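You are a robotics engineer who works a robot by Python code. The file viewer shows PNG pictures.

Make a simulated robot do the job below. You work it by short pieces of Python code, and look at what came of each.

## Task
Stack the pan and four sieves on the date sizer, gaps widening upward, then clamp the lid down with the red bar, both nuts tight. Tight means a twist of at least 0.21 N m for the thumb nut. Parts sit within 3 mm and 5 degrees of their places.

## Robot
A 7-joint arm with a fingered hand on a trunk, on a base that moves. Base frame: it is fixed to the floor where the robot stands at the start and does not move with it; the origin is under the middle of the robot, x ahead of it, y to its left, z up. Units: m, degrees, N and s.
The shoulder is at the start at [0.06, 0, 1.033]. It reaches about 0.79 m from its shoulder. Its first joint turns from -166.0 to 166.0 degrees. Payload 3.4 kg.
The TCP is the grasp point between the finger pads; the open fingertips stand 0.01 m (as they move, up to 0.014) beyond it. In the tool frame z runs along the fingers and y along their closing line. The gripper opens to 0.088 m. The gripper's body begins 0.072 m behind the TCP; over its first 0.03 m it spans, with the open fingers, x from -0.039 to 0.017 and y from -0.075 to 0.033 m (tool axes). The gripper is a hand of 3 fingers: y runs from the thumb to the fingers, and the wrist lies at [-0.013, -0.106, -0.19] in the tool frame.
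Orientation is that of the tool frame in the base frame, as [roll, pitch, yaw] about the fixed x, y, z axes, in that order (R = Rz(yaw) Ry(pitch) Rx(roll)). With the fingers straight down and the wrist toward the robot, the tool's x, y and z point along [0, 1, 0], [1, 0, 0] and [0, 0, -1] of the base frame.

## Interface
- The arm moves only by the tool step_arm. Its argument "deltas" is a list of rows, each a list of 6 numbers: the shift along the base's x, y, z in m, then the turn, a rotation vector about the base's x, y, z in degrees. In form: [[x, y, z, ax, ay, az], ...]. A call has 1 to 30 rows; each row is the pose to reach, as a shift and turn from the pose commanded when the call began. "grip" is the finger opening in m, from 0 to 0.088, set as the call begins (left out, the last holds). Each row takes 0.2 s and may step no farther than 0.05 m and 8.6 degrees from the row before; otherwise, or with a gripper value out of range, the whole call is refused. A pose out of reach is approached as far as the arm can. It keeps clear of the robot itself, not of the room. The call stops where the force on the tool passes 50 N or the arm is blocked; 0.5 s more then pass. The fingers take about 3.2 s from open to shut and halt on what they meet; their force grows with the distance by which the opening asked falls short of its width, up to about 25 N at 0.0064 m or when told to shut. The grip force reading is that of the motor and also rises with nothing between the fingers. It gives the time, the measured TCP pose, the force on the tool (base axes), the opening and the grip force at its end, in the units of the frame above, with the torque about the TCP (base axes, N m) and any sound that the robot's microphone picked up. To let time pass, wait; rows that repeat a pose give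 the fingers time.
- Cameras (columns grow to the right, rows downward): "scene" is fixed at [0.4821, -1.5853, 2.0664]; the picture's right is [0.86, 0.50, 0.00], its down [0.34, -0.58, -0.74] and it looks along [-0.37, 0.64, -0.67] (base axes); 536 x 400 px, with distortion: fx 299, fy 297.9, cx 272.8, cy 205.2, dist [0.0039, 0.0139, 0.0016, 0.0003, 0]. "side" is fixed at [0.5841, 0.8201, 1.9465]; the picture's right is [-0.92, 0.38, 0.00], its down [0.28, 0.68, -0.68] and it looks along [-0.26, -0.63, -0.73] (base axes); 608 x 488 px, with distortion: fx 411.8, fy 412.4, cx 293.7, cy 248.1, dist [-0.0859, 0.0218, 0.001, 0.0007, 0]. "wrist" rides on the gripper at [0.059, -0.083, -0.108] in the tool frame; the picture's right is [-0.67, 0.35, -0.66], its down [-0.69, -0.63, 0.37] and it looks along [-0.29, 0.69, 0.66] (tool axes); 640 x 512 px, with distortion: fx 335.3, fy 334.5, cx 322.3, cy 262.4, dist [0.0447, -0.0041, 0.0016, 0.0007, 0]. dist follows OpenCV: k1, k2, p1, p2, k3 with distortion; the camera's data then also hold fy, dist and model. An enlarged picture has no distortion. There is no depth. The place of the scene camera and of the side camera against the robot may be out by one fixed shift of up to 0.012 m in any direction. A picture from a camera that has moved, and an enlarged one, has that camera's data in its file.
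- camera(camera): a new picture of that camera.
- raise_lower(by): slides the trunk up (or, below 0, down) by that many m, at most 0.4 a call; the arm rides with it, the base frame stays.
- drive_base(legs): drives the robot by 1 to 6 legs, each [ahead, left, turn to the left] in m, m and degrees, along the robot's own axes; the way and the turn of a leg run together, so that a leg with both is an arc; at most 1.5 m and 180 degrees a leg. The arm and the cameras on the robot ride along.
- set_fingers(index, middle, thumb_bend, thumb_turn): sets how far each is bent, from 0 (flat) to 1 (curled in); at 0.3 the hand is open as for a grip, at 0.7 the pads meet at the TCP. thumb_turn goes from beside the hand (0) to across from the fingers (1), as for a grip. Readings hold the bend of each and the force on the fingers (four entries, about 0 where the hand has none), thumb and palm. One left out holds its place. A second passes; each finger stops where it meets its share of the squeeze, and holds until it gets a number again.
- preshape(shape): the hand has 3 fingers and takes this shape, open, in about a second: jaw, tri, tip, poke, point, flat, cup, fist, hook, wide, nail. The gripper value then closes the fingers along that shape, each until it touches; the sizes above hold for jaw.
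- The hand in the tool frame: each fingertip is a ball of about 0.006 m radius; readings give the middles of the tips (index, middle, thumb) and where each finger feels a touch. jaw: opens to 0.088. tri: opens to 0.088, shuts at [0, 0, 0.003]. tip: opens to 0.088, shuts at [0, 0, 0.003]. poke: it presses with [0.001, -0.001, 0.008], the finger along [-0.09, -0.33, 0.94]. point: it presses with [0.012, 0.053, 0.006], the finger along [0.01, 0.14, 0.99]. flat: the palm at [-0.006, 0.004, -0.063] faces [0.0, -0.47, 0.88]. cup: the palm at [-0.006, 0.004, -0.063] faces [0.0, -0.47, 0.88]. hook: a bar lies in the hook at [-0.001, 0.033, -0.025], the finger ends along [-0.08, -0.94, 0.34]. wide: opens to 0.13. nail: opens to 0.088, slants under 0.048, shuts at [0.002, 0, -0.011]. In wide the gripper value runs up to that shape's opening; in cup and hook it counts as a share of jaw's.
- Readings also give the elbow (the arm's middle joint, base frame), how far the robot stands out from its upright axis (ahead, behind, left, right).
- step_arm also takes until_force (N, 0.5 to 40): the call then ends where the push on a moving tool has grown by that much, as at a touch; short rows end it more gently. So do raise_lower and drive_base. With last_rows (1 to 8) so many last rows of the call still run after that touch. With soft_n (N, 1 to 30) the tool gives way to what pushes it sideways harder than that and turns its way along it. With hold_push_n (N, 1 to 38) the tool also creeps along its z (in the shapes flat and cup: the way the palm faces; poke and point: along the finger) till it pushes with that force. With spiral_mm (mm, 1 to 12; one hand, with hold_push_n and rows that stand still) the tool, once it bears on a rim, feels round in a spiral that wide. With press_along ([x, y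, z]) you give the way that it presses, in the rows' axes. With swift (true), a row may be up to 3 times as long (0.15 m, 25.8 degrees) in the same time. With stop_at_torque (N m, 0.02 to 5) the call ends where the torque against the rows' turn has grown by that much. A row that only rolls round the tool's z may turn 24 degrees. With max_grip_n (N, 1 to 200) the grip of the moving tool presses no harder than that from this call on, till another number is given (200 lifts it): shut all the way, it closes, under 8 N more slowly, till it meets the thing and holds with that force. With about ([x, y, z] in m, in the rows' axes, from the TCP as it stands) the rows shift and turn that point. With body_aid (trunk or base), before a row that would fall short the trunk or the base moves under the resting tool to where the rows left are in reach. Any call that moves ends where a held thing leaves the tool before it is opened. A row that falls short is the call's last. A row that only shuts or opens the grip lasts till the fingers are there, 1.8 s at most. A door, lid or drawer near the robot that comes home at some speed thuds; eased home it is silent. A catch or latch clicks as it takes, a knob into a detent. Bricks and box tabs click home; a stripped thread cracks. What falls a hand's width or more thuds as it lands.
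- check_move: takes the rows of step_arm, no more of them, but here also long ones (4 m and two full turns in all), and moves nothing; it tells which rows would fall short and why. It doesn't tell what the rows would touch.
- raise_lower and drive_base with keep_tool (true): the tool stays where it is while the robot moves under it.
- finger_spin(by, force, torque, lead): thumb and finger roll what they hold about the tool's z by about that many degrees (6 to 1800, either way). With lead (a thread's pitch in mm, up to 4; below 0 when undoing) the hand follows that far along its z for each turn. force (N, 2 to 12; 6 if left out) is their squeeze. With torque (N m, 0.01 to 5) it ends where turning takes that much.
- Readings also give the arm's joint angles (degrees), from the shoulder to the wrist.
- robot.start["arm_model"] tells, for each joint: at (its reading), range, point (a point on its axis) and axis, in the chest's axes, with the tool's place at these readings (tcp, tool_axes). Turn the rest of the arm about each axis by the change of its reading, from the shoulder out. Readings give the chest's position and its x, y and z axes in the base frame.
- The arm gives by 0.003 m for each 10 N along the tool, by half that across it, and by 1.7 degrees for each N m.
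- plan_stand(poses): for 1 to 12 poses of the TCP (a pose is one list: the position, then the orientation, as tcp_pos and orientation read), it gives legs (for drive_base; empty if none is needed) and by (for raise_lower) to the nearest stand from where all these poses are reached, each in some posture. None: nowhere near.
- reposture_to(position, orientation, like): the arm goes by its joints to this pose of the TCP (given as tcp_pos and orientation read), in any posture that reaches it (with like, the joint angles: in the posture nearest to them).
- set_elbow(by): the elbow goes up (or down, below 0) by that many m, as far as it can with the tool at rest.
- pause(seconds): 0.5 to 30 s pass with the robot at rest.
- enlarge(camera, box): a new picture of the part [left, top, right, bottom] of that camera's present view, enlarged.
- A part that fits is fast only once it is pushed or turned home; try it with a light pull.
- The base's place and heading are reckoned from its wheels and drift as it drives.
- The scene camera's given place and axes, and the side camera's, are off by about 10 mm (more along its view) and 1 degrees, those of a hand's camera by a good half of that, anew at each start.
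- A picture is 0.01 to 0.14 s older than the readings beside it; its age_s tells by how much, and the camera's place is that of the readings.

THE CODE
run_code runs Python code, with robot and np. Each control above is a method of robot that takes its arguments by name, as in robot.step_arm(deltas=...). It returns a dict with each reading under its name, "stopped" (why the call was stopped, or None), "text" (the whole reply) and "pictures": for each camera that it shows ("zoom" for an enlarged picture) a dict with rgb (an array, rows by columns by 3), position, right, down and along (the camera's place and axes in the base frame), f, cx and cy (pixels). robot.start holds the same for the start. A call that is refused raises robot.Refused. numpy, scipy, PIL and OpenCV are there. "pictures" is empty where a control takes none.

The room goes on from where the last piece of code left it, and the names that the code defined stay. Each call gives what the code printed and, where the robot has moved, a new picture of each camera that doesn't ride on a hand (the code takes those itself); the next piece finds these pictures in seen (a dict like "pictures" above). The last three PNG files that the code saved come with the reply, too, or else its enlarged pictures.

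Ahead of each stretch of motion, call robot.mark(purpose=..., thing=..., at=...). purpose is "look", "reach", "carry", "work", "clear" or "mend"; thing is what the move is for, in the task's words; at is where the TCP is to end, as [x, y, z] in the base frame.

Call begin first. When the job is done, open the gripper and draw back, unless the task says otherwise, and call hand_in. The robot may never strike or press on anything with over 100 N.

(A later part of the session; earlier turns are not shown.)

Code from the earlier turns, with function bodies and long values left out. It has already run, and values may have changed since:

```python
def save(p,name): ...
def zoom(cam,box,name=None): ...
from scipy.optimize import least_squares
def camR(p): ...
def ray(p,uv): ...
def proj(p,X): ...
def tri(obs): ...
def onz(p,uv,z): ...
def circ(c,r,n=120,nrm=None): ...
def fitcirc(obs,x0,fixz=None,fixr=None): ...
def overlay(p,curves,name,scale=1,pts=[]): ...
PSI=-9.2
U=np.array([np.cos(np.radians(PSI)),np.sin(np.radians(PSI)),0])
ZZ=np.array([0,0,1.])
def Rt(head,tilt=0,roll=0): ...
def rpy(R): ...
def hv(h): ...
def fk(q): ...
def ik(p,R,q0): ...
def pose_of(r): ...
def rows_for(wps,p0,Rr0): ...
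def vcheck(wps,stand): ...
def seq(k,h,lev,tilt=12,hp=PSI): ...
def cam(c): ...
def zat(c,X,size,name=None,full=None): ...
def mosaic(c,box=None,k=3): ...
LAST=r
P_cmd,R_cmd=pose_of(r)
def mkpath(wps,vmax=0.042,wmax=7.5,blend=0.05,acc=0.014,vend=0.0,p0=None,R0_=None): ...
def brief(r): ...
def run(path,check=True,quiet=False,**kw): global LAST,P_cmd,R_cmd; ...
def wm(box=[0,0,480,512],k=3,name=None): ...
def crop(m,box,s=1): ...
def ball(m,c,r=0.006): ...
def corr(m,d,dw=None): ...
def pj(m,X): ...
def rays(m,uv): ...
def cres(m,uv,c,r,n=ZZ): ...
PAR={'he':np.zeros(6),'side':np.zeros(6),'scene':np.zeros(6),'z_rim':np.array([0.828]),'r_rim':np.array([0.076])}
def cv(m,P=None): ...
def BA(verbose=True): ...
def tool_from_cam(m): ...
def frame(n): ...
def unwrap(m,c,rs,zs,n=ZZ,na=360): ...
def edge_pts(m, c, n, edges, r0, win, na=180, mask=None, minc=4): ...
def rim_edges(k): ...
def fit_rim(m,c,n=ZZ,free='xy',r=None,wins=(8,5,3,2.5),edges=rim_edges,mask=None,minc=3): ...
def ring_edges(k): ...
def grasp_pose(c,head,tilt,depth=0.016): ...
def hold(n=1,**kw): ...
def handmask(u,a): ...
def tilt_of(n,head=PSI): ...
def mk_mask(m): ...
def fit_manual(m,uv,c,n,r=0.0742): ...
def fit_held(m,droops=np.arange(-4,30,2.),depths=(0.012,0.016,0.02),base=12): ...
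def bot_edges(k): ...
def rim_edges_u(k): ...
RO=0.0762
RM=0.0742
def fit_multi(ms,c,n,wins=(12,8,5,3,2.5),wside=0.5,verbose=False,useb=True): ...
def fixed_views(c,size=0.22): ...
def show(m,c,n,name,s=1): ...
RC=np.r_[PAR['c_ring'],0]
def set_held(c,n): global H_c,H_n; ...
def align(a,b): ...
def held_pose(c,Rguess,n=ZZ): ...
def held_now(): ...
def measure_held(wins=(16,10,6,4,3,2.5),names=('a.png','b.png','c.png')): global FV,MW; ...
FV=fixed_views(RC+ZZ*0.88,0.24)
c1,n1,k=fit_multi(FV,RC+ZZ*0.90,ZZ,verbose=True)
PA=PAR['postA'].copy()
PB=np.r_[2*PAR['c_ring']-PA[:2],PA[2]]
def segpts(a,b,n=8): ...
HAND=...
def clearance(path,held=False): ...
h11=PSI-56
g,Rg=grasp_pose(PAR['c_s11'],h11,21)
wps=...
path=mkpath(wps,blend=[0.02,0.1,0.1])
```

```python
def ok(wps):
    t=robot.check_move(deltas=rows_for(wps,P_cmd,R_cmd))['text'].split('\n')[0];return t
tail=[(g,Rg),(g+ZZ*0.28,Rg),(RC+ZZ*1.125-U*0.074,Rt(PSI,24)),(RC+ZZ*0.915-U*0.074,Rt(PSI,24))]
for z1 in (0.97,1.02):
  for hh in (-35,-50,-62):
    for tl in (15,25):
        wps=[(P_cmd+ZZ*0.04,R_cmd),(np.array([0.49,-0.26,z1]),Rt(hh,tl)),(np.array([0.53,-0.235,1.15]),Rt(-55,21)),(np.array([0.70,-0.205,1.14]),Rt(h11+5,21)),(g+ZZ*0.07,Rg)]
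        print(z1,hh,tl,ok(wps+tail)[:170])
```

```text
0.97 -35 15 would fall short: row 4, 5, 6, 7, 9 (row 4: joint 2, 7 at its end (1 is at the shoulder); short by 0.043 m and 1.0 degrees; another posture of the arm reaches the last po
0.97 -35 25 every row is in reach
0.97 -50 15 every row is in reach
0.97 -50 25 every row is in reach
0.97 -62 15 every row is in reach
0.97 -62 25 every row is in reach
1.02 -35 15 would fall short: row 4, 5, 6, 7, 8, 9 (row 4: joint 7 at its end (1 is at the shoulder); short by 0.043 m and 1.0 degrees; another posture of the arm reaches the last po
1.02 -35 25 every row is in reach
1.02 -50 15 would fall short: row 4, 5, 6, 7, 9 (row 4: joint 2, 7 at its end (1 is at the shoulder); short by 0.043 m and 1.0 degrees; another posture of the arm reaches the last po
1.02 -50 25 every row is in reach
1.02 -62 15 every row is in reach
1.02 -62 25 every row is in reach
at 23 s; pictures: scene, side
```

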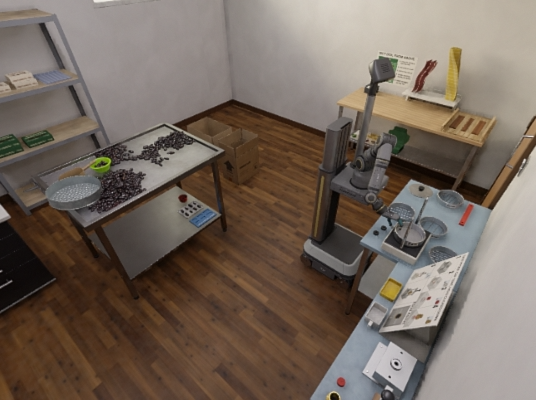

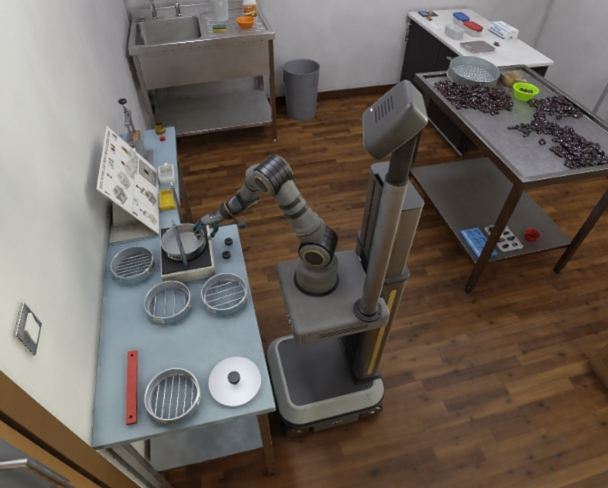

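```python
wps=[(P_cmd+ZZ*0.04,R_cmd),(np.array([0.478,-0.268,0.995]),Rt(-52,23)),(np.array([0.50,-0.25,1.15]),Rt(-57,21)),(np.array([0.715,-0.21,1.125]),Rt(h11,21)),(g+ZZ*0.07,Rg)]
path=mkpath(wps,blend=[0.015,0.04,0.08,0.07]);cl=clearance(path)[:,0];print(len(path),cl.round(3))
print(ok(path[:30]))
assert cl.min()>0.025
k=int(np.argmax([p[2] for p,R in path]))+2
robot.mark(purpose='reach',thing='11 mm sieve',at=list(map(float,g)))
r=run(path[:k])
if r['joint angles'][5]>0 and not r['stopped']:
    r=run(path[k:])
M6=wm(name='a.png');M6['id']=6
```

```text
23 [0.078 0.078 0.079 0.077 0.076 0.076 0.075 0.076 0.077 0.081 0.082 0.062 0.044 0.045 0.067 0.091 0.087 0.062 0.045 0.042 0.041 0.041 0.041]
every row is in reach
t 26.1 stopped: None | tcp [0.618, -0.2272, 1.1351] [159.3, 0.0, 28.6] | cmd [ 0.6202 -0.2276  1.136 ] [159.   -0.   28.4] 
   F [0.3, 0.1, -0.2] T [-0.02, 0.02, 0.0] gap 0.0242 gf 0.1 ff [0.1, 0.1, 0.1, 0.0, 0.0, 0.0] 
   q [121.3, -27.5, 87.5, 95.0, 1.0, 33.1, 31.8] elbow [0.2956, 0.1214, 1.2644] chest z 1.0321
   >> joints allow a turn about the tool's z of: [80.0, -30.0]
t 29.0 stopped: None | tcp [0.7277, -0.2302, 0.8962] [159.3, 0.2, 25.3] | cmd [ 0.726  -0.23    0.8951] [159.    0.   24.8] 
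   F [0.5, -0.1, -0.4] T [0.0, 0.02, 0.0] gap 0.0242 gf 0.1 ff [0.0, 0.0, 0.0, 0.1, 0.0, 0.1] 
   q [147.3, -66.3, 114.5, 83.5, 18.3, 18.9, 50.2] elbow [0.4301, 0.1219, 1.1243] chest z 1.0321
   >> joints allow a turn about the tool's z of: [50.0, -20.0]
at 29 s; pictures: scene, side, a.png
```

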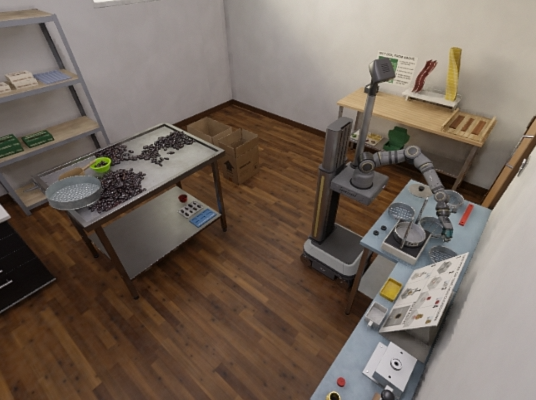

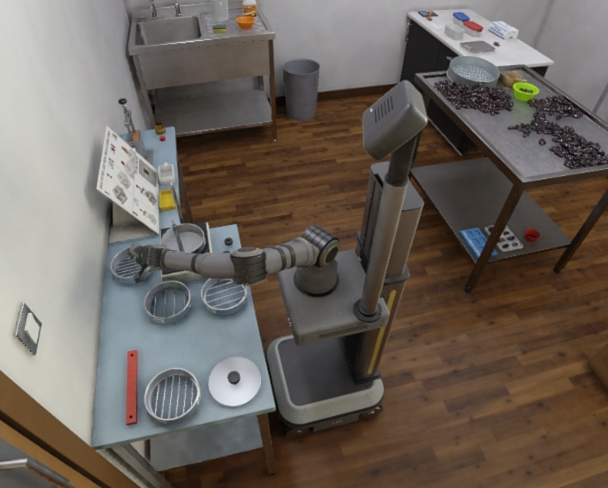

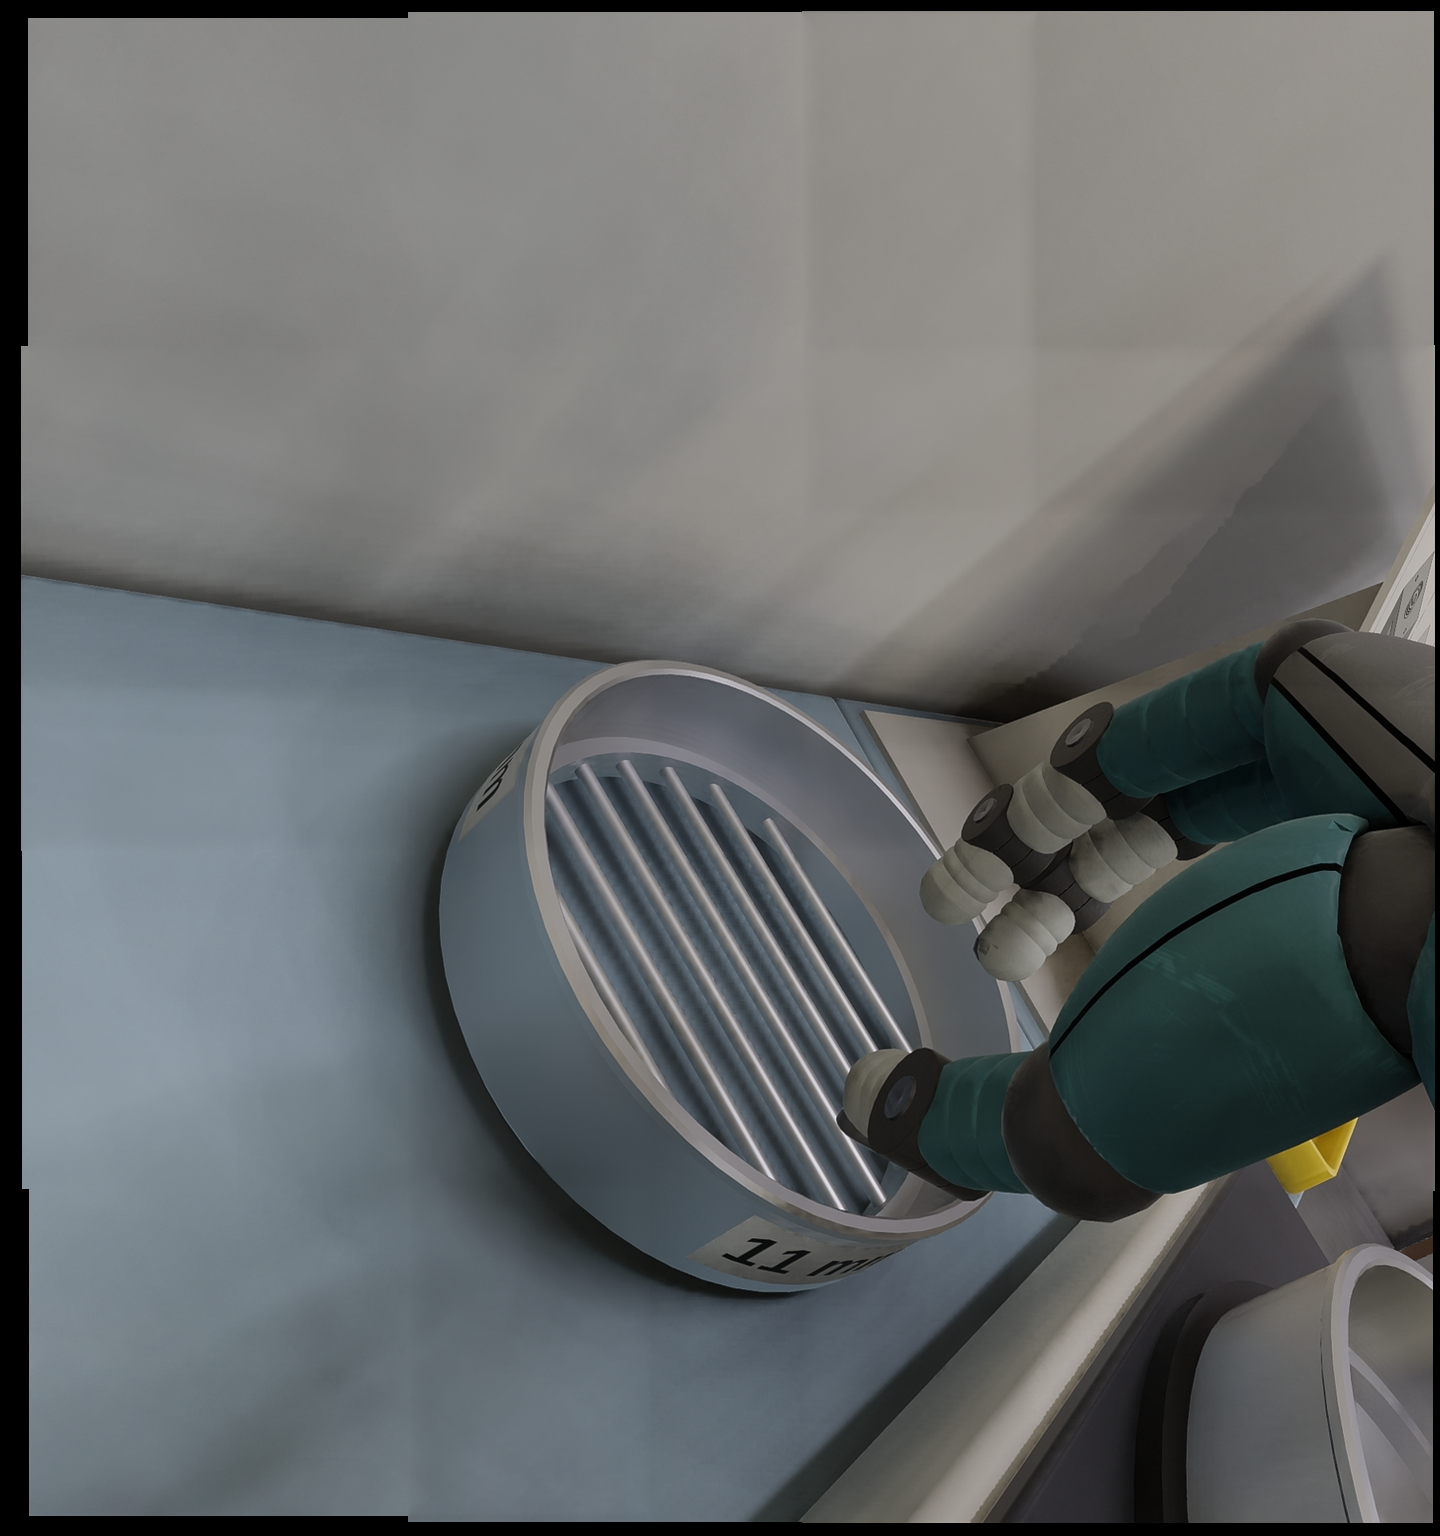

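```python
c,n,k=fit_multi([M6],np.r_[PAR['c_s11'],0.838],ZZ,verbose=True);print(c,tilt_of(n),PAR['c_s11'])
c,n,uv,e=fit_rim(cv(M6),np.r_[PAR['c_s11'],0.838],free='xyz',wins=(10,6,4,3),mask=handmask);print(c,len(uv),e)
print(tool_from_cam(M6)[0],P_cmd)
tail=[(g,Rg),(g+ZZ*0.30,Rg),(RC+ZZ*1.125-U*0.074,Rt(PSI,24)),(RC+ZZ*0.915-U*0.074,Rt(PSI,24))]
print(ok(tail))
g16,R16=grasp_pose(PAR['c_s16'],PSI+10,21)
print(ok(tail+[(RC+ZZ*1.1-U*0.08,Rt(PSI,21)),(np.array([0.56,0.05,1.08]),R16),(g16+ZZ*0.07,R16),(g16,R16)]))
```

```text
[('wrist', 333, 439, 0.0), ('wrist', 56, 84, 0.1)]
[ 0.7567 -0.2977  0.8405] [ 0.14 -0.17] [ 0.7555 -0.2986]
[ 0.7568 -0.2984  0.8399] 145 0.5692259780829109
[ 0.7282 -0.2302  0.897 ] [ 0.726  -0.23    0.8951]
every row is in reach
every row is in reach
at 29 s; pictures: scene, side
```

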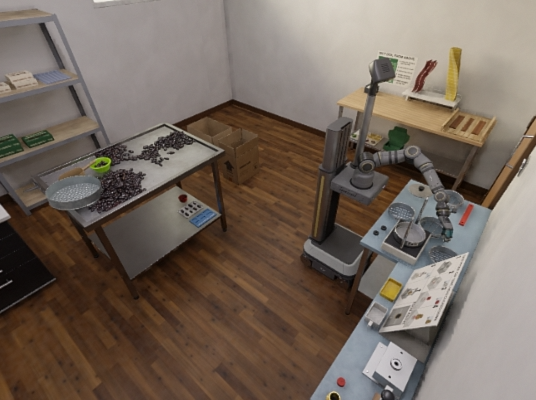

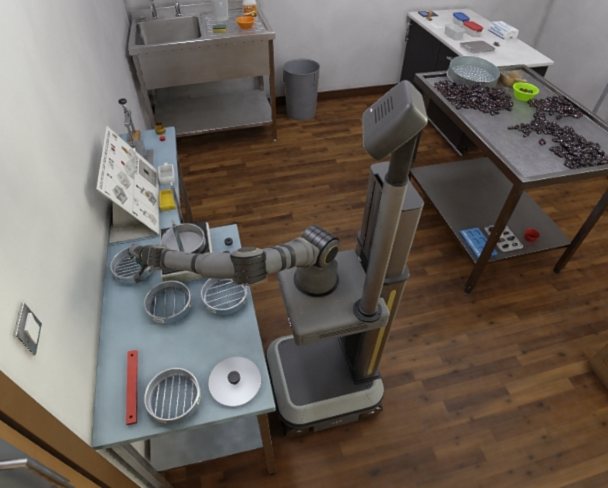

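```python
def sync(w=0.7):
    global P_cmd
    m=cam('wrist');P_cmd=P_cmd+w*((tool_from_cam(m)[0]+pose_of(LAST)[0])/2-P_cmd)
sync()
g,Rg=grasp_pose([0.756,-0.2984],h11,21,depth=0.017)
r=run(mkpath([(g,Rg)]))
r=hold(1,grip=0.0)
assert r['finger forces'][4]>15
set_held(np.array([0.756,-0.2984,0.838]),ZZ)
robot.mark(purpose='carry',thing='11 mm sieve',at=[0.488,-0.264,0.916])
r=run(mkpath([(P_cmd+ZZ*0.07,R_cmd)],acc=0.008))
c0,n0=held_now();MW=wm([120,60,480,460]);FV=fixed_views(c0-ZZ*0.02,0.24)
c,n,k=fit_multi([MW]+FV,c0,n0,wins=(24,16,10,6,4,3),verbose=True);print(c,tilt_of(n,h11),c0)
for m,nm in zip([MW]+FV,'abc'): show(m,c,n,nm+'.png')
```

```text
t 30.4 stopped: None | tcp [0.7263, -0.2276, 0.8227] [159.3, 0.2, 25.2] | cmd [ 0.7265 -0.2298  0.8241] [159.    0.   24.8] 
   F [-0.3, 0.2, 0.1] T [0.01, 0.0, 0.03] gap 0.0242 gf 0.1 ff [0.0, 0.0, 0.0, 0.0, 0.0, 0.0] 
   q [148.0, -76.5, 116.7, 82.5, 22.0, 14.1, 55.4] elbow [0.4414, 0.1267, 1.0791] chest z 1.0317
   >> joints allow a turn about the tool's z of: [50.0, -30.0]
t 32.1 stopped: None | tcp [0.7263, -0.2274, 0.8224] [159.4, 0.2, 25.3] | cmd [ 0.7265 -0.2298  0.8241] [159.    0.   24.8] 
   F [0.5, 0.5, -0.6] T [0.05, 0.01, 0.0] gap 0.0 gf 25.0 ff [15.3, 8.9, 0.0, 0.0, 24.2, 0.0] 
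   q [148.1, -76.4, 116.8, 82.5, 22.0, 14.1, 55.3] elbow [0.4396, 0.1257, 1.0779] chest z 1.0317
   >> mean force: [0.09, -0.08, 0.13] | touch: [[0.005, 0.0033, 0.0019], [-0.0098, 0.0013, 0.0018], [-0.0002, -0.0018, 0.0034]] | joints allow a turn about the tool's z of: [50.0, -30.0]
t 33.7 stopped: None | tcp [0.7248, -0.2278, 0.893] [159.2, 0.1, 25.1] | cmd [ 0.7265 -0.2298  0.8941] [159.    0.   24.8] 
   F [0.9, 0.1, -3.8] T [0.18, 0.07, 0.03] gap 0.0 gf 24.5 ff [18.4, 9.9, 0.0, 0.1, 27.9, 0.0] 
   q [146.9, -65.7, 115.4, 84.7, 15.4, 17.9, 52.9] elbow [0.4273, 0.1217, 1.1265] chest z 1.032
   >> touch: [[0.0059, 0.0059, -0.0017], [-0.0111, 0.0029, 0.0035], [0.0006, -0.0005, 0.0031]] | joints allow a turn about the tool's z of: [50.0, -30.0]
[('wrist', 15, 25, 0.4), ('wrist', 7, 12, -0.3), ('side', 90, 90, -0.0), ('scene', 144, 144, 0.1)]
[ 0.7573 -0.3003  0.9061] [-0.79  0.46] [ 0.756  -0.2984  0.908 ]
at 34 s; pictures: scene, side, a.png, b.png, c.png
```

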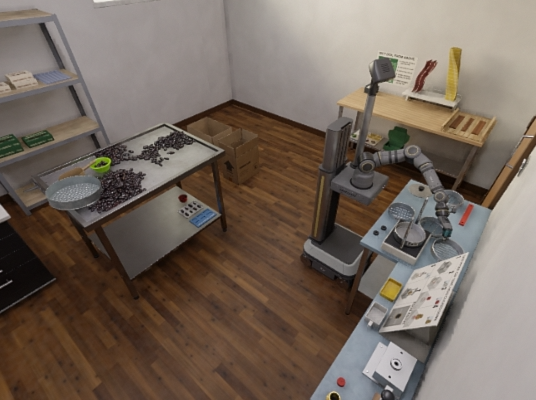

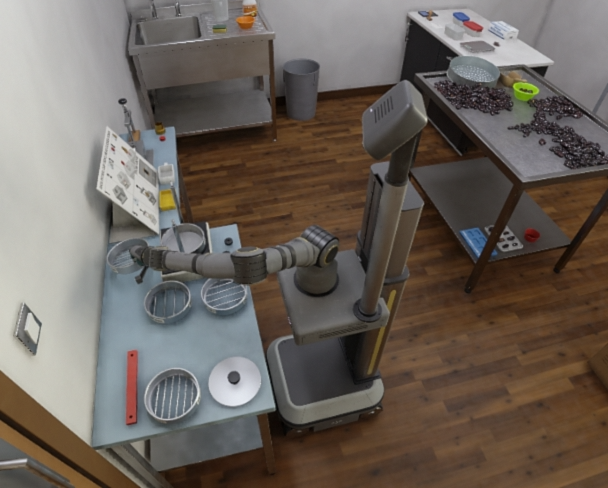

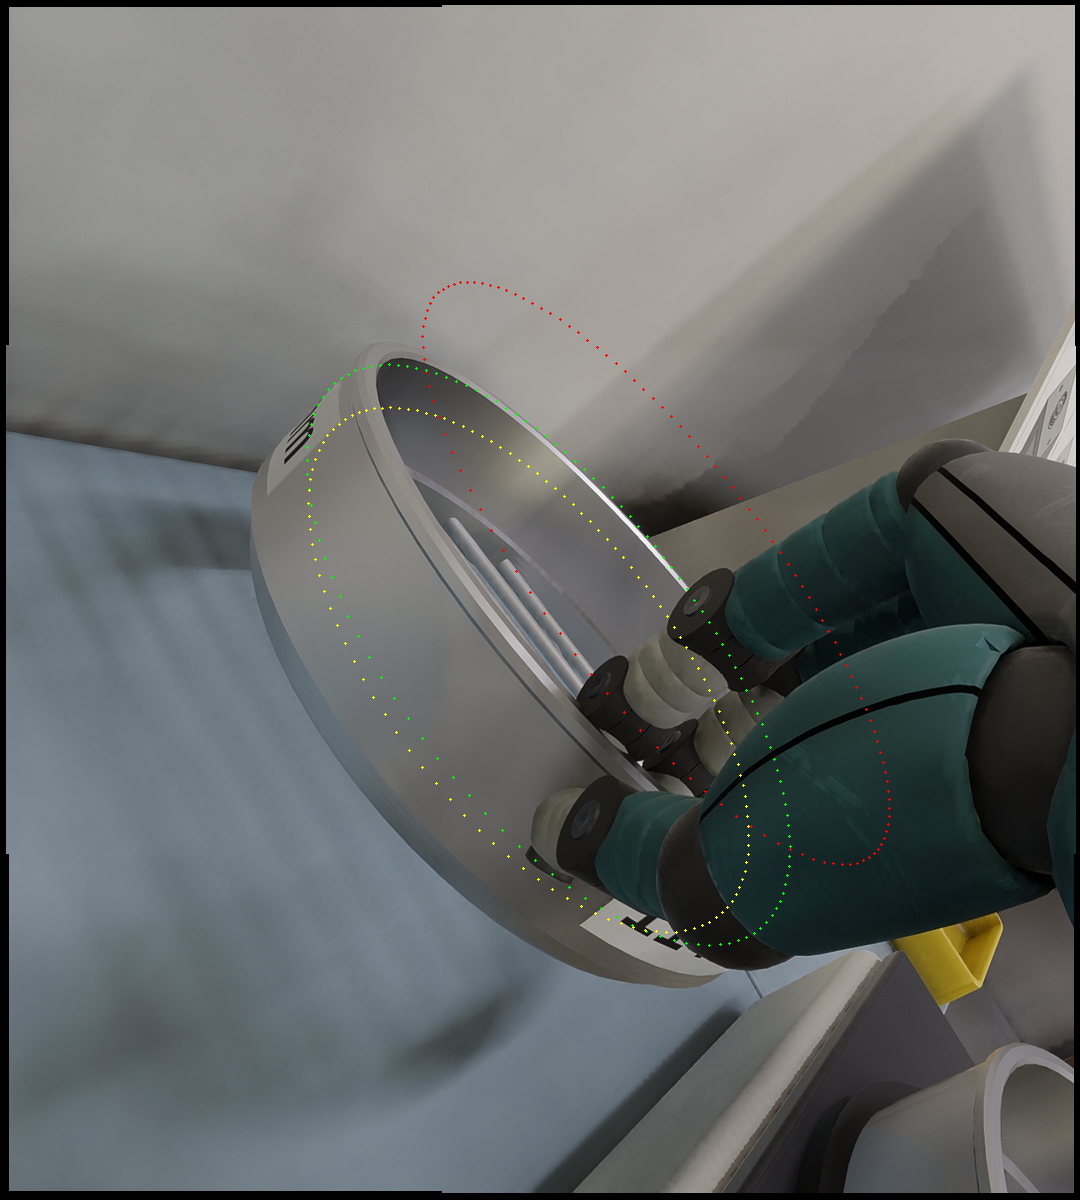

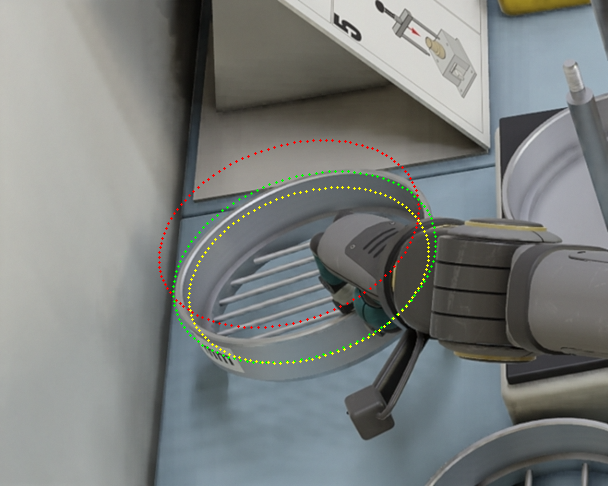

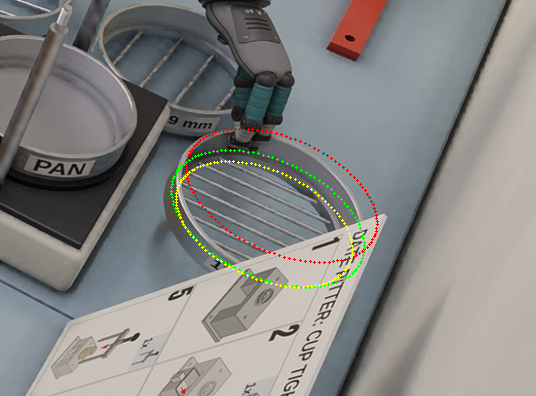

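```python
def fit_pts(obs,c,n):
    un=lambda x:(x[:3],np.r_[x[3:],1]/np.linalg.norm(np.r_[x[3:],1]))
    s=least_squares(lambda x:np.concatenate([cres(cv(m),uv,un(x)[0],RM,un(x)[1]) for m,uv in obs]),np.r_[c,n[:2]/n[2]],x_scale=0.001);return un(s.x)
c,n=fit_pts([(MW,[(370,365),(390,350),(480,388),(600,490),(680,580),(385,440),(450,560),(520,650),(570,705)]),(FV[0],[(180,280),(215,215),(330,175),(215,340)]),(FV[1],[(180,180),(210,140),(310,155),(362,210),(225,245)])],c0-ZZ*0.02,ZZ+0.25*hv(h11))
c,n,k=fit_multi([MW]+FV,c,n,wins=(8,5,4,3),verbose=True);print(c,tilt_of(n,h11),c0)
def tips_on(c,n):
    p,R=tool_from_cam(MW)
    for nm,L in (('tips',LAST['fingertips']),('touch',LAST.get('touch',[]))):
        o=[]
        for t in L:
            if t is None or len(t)<3: continue
            d=p+R@np.array(t)-c;o.append([np.linalg.norm(d-(d@n)*n),d@n])
        print(' ',nm,'(r,z) mm',(np.array(o)*1000).round(1).tolist())
tips_on(c,n);print(LAST['fingertips'])
print('lowest foot',circ(c-n*0.038,0.071,nrm=n)[:,2].min())
for m,nm in zip([MW]+FV,'abc'): show(m,c,n,nm+'.png')
```

```text
[('wrist', 230, 290, 0.0), ('wrist', 26, 71, -1.7), ('side', 273, 273, 0.1), ('scene', 240, 240, 0.2)]
[ 0.755  -0.2964  0.8896] [8.73 0.75] [ 0.756  -0.2984  0.908 ]
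  tips (r,z) mm [[68.1, -9.0], [68.6, -9.0], [77.3, -12.4]]
  touch (r,z) mm [[70.9, -4.3], [70.9, -10.5], [73.7, -11.7]]
[[0.0041, 0.0059, 0.0037], [-0.0111, 0.0057, 0.0034], [0.0, -0.004, 0.0019]]
lowest foot 0.8412109189773586
at 34 s; pictures: a.png, b.png, c.png
```

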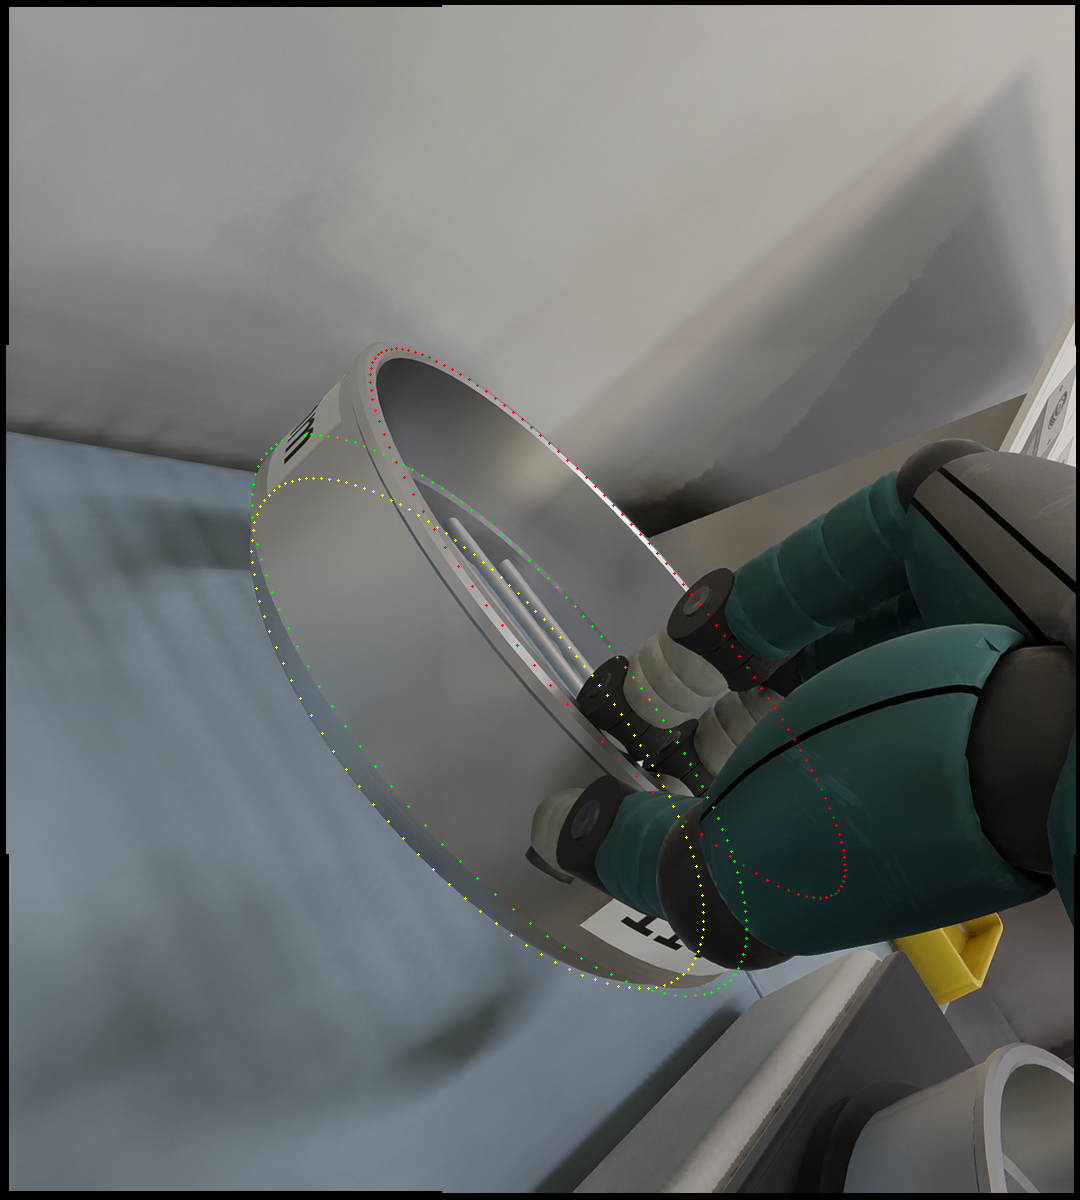

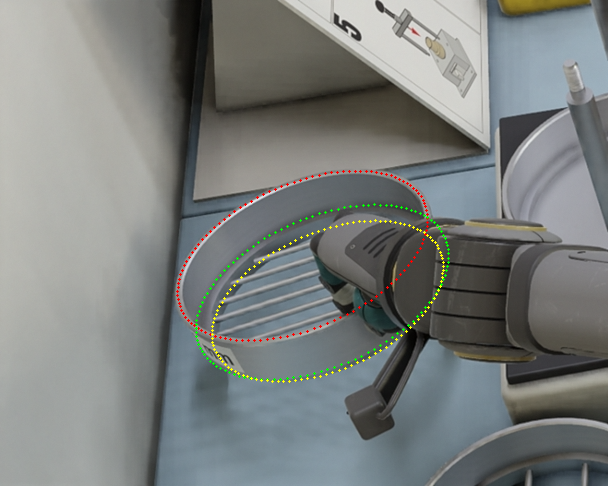

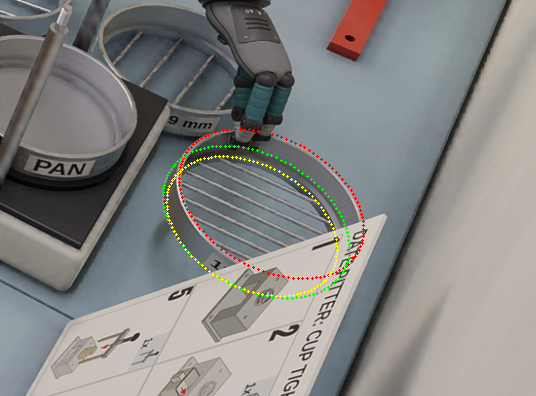

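```python
set_held(c,n)
r=run(mkpath([held_pose(c+ZZ*0.015,R_cmd)],acc=0.006))
def meas_w(wins=(20,14,9,6,4,3),head=PSI,pics=True):
    global MW,FV
    c0,n0=held_now();MW=wm([120,60,480,460]);FV=fixed_views(c0-ZZ*0.02,0.24)
    c,n,k=fit_multi([MW]+FV,c0,n0,wins=wins,verbose=True);print(c,tilt_of(n,head),'pred',c0)
    tips_on(c,n)
    if pics:
        for m,nm in zip([MW]+FV,'abc'): show(m,c,n,nm+'.png')
    return c,n
c,n=meas_w(head=h11)
```

```text
t 35.0 stopped: None | tcp [0.7259, -0.2293, 0.8964] [150.6, -0.8, 25.4] | cmd [ 0.7266 -0.23    0.898 ] [150.3  -0.7  24.9] 
   F [-0.5, -0.7, -2.2] T [0.23, 0.09, -0.01] gap 0.0 gf 24.7 ff [18.6, 10.5, 0.0, 0.1, 28.9, 0.1] 
   q [140.7, -74.3, 108.2, 88.8, 17.4, 12.2, 60.5] elbow [0.4258, 0.1516, 1.0945] chest z 1.032
   >> touch: [[0.0061, 0.006, -0.0027], [-0.0088, 0.0025, 0.0035], [0.0005, -0.0019, 0.0028]] | joints allow a turn about the tool's z of: [60.0, -100.0]
[('wrist', 264, 312, -0.1), ('wrist', 12, 16, -0.2), ('side', 261, 261, -0.1), ('scene', 260, 260, -0.0)]
[ 0.7598 -0.2964  0.9035] [0.49 0.76] pred [ 0.755  -0.2964  0.9046]
  tips (r,z) mm [[68.8, -9.1], [68.5, -10.3], [78.2, -12.6]]
  touch (r,z) mm [[72.0, -3.5], [72.4, -11.0], [75.9, -12.3]]
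at 35 s; pictures: scene, side, a.png, b.png, c.png
```

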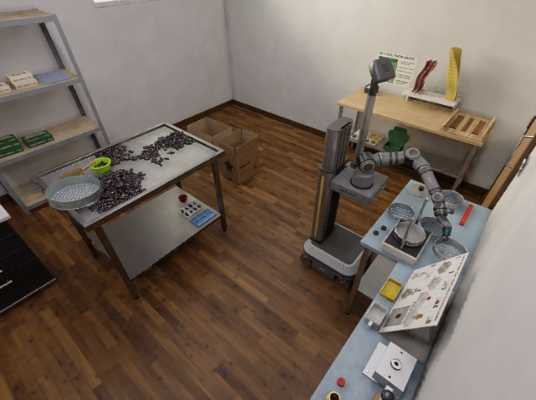

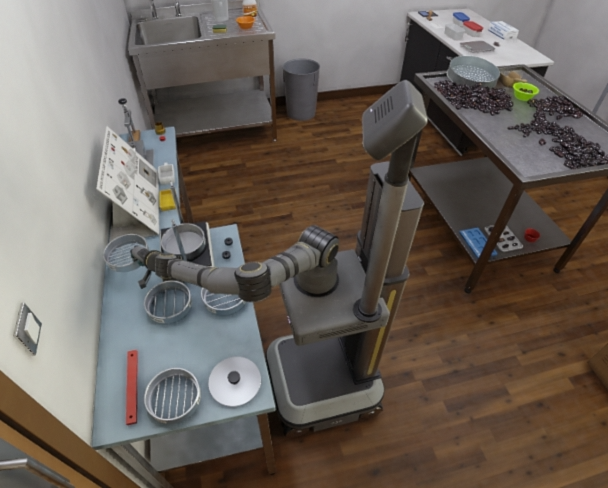

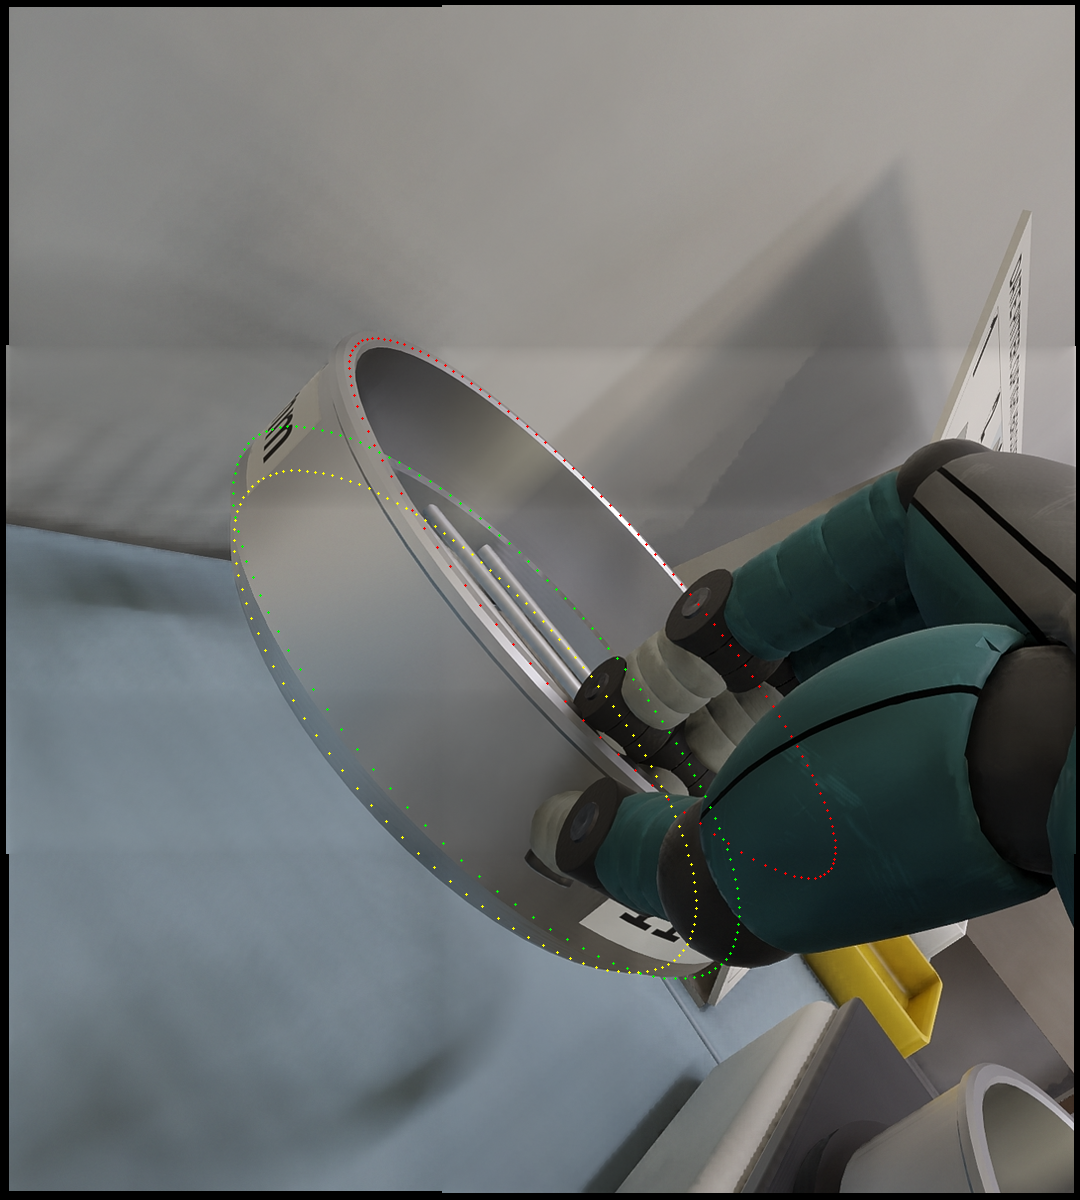

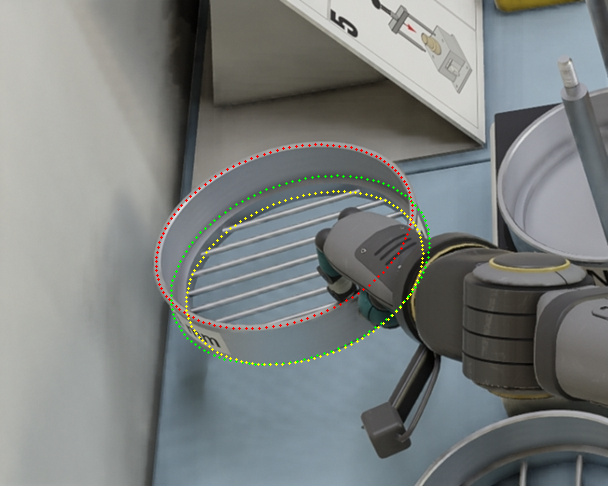

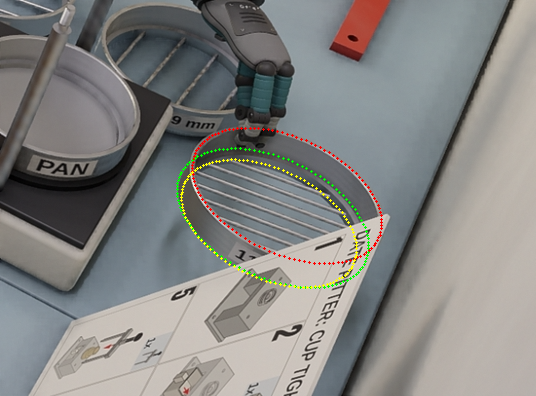

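```python
set_held(c,n)
for hp in (PSI,-25,-40):
    Rp=Rt(hp,30)
    wps=[held_pose([0.745,-0.295,1.15],R_cmd),held_pose(RC+ZZ*1.14,Rp)];dn=[held_pose(RC+ZZ*z,Rp) for z in (1.1,1.0,0.928)]
    print(hp,clearance(mkpath(wps,vmax=0.03,acc=0.006,blend=0.08)+dn,True).min(0),ok(wps+dn+[(dn[0][0],Rt(hp,20)),(np.array([0.56,0.05,1.08]),R16),(g16+ZZ*0.07,R16),(g16,R16)]))
```

```text
-9.2 [0.0384 0.0125] every row is in reach
-25 [0.0382 0.0125] every row is in reach
-40 [0.0379 0.0125] every row is in reach
at 35 s; pictures: scene, side
```

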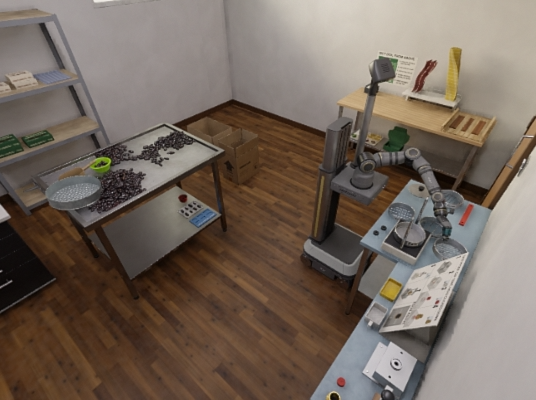

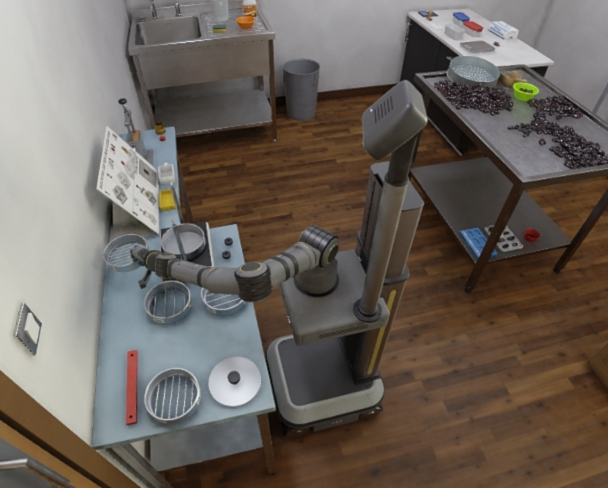

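```python
Rp=Rt(-20,30)
wps=[held_pose([0.745,-0.295,1.155],R_cmd),held_pose(RC+ZZ*1.135,Rp)]
r=run(mkpath(wps,vmax=0.03,wmax=6,acc=0.006,blend=0.08))
c,n=meas_w(head=-20)
```

```text
t 40.3 stopped: None | tcp [0.4905, -0.2524, 1.1277] [150.1, -1.3, 70.5] | cmd [ 0.4907 -0.2529  1.1289] [149.8  -1.5  70. ] 
   F [0.7, 0.2, -2.2] T [0.05, 0.17, -0.06] gap 0.0 gf 25.1 ff [17.7, 11.2, 0.0, 0.0, 29.0, 0.0] 
   q [23.3, -15.1, -28.9, 119.4, 65.3, 37.4, -85.0] elbow [0.1493, 0.0591, 1.2928] chest z 1.0324
   >> touch: [[0.0062, 0.0053, -0.0018], [-0.0096, 0.0025, 0.0033], [0.0001, -0.0016, 0.0032]] | joints allow a turn about the tool's z of: [30.0, -130.0]
[('wrist', 238, 291, 0.0), ('wrist', 14, 38, -0.8), ('side', 189, 189, 0.2), ('scene', 322, 322, 0.1)]
[ 0.5609 -0.2779  1.1351] [-0.03 -0.53] pred [ 0.5611 -0.2763  1.135 ]
  tips (r,z) mm [[68.7, -8.2], [68.4, -9.3], [78.3, -13.1]]
  touch (r,z) mm [[72.1, -3.7], [72.5, -9.8], [75.4, -11.6]]
at 40 s; pictures: scene, side, a.png, b.png, c.png
```

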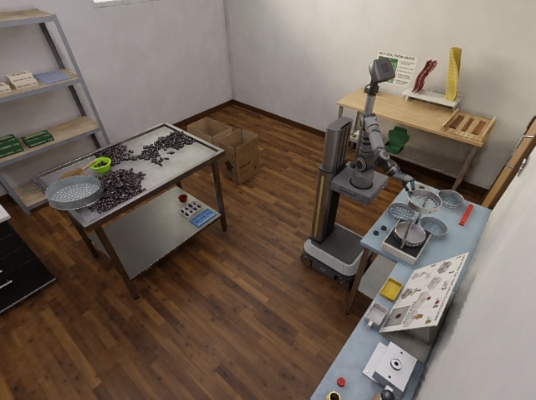

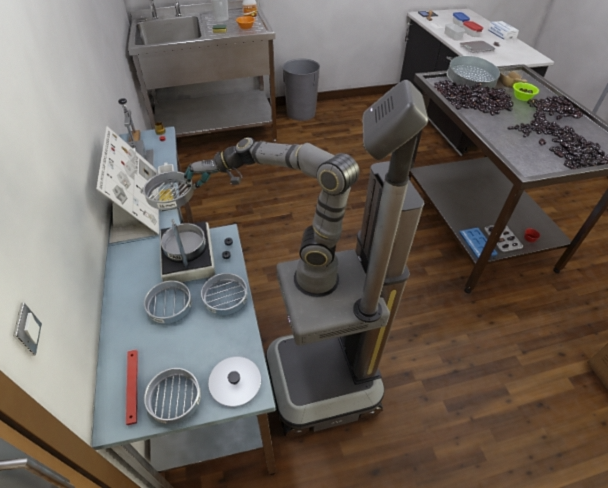

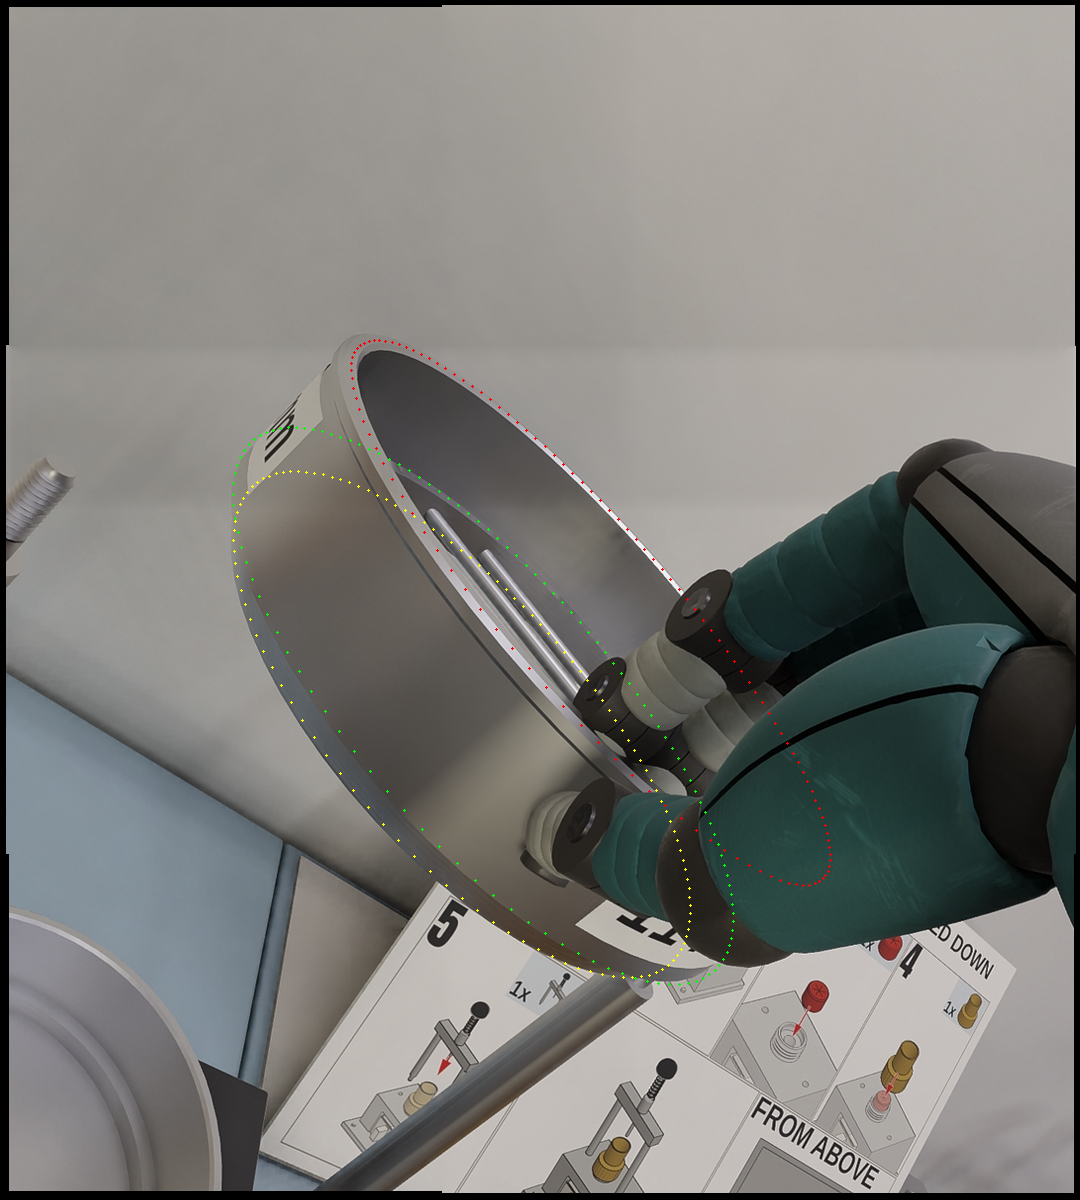

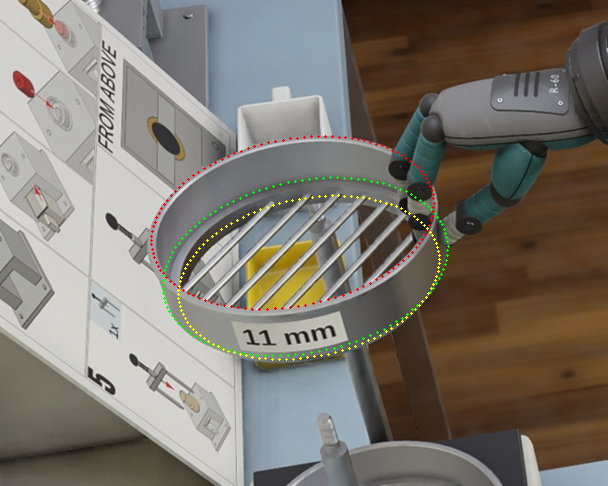

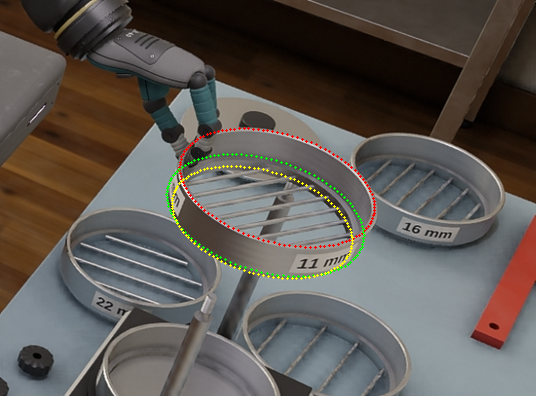

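```python
set_held(c,n)
TG=np.array([0.5615,-0.2754,0])
r=run(mkpath([held_pose(TG+ZZ*0.9435,R_cmd)],vmax=0.03,acc=0.008))
c,n=meas_w(head=-20,wins=(12,8,5,4,3))
c1,n1,k=fit_multi(FV,c,n,wins=(6,4,4));print('fixed',c1,tilt_of(n1,-20))
```

```text
t 42.8 stopped: None | tcp [0.4896, -0.25, 0.9356] [149.9, -1.1, 70.5] | cmd [ 0.4913 -0.2505  0.9373] [149.8  -1.   70. ] 
   F [0.7, -0.4, -3.5] T [0.13, 0.18, 0.0] gap 0.0 gf 25.1 ff [18.5, 10.9, 0.1, 0.0, 29.4, 0.0] 
   q [20.1, 11.3, -37.2, 136.5, 116.1, 52.3, -141.7] elbow [0.2489, -0.003, 1.2847] chest z 1.0324
   >> touch: [[0.0064, 0.005, -0.002], [-0.0105, 0.0016, 0.0033], [0.0014, -0.0022, 0.0044]] | joints allow a turn about the tool's z of: [30.0, -190.0]
[('wrist', 223, 272, -0.0), ('wrist', 6, 23, -2.1), ('side', 259, 259, -0.0), ('scene', 313, 313, 0.0)]
[ 0.5587 -0.2783  0.9452] [-0.81 -0.27] pred [ 0.5615 -0.2754  0.9435]
  tips (r,z) mm [[69.3, -8.1], [69.7, -8.8], [79.4, -11.4]]
  touch (r,z) mm [[73.1, -3.5], [73.0, -10.0], [75.7, -12.7]]
fixed [ 0.5588 -0.2783  0.9445] [-0.58  0.06]
at 43 s; pictures: scene, side, a.png, b.png, c.png
```

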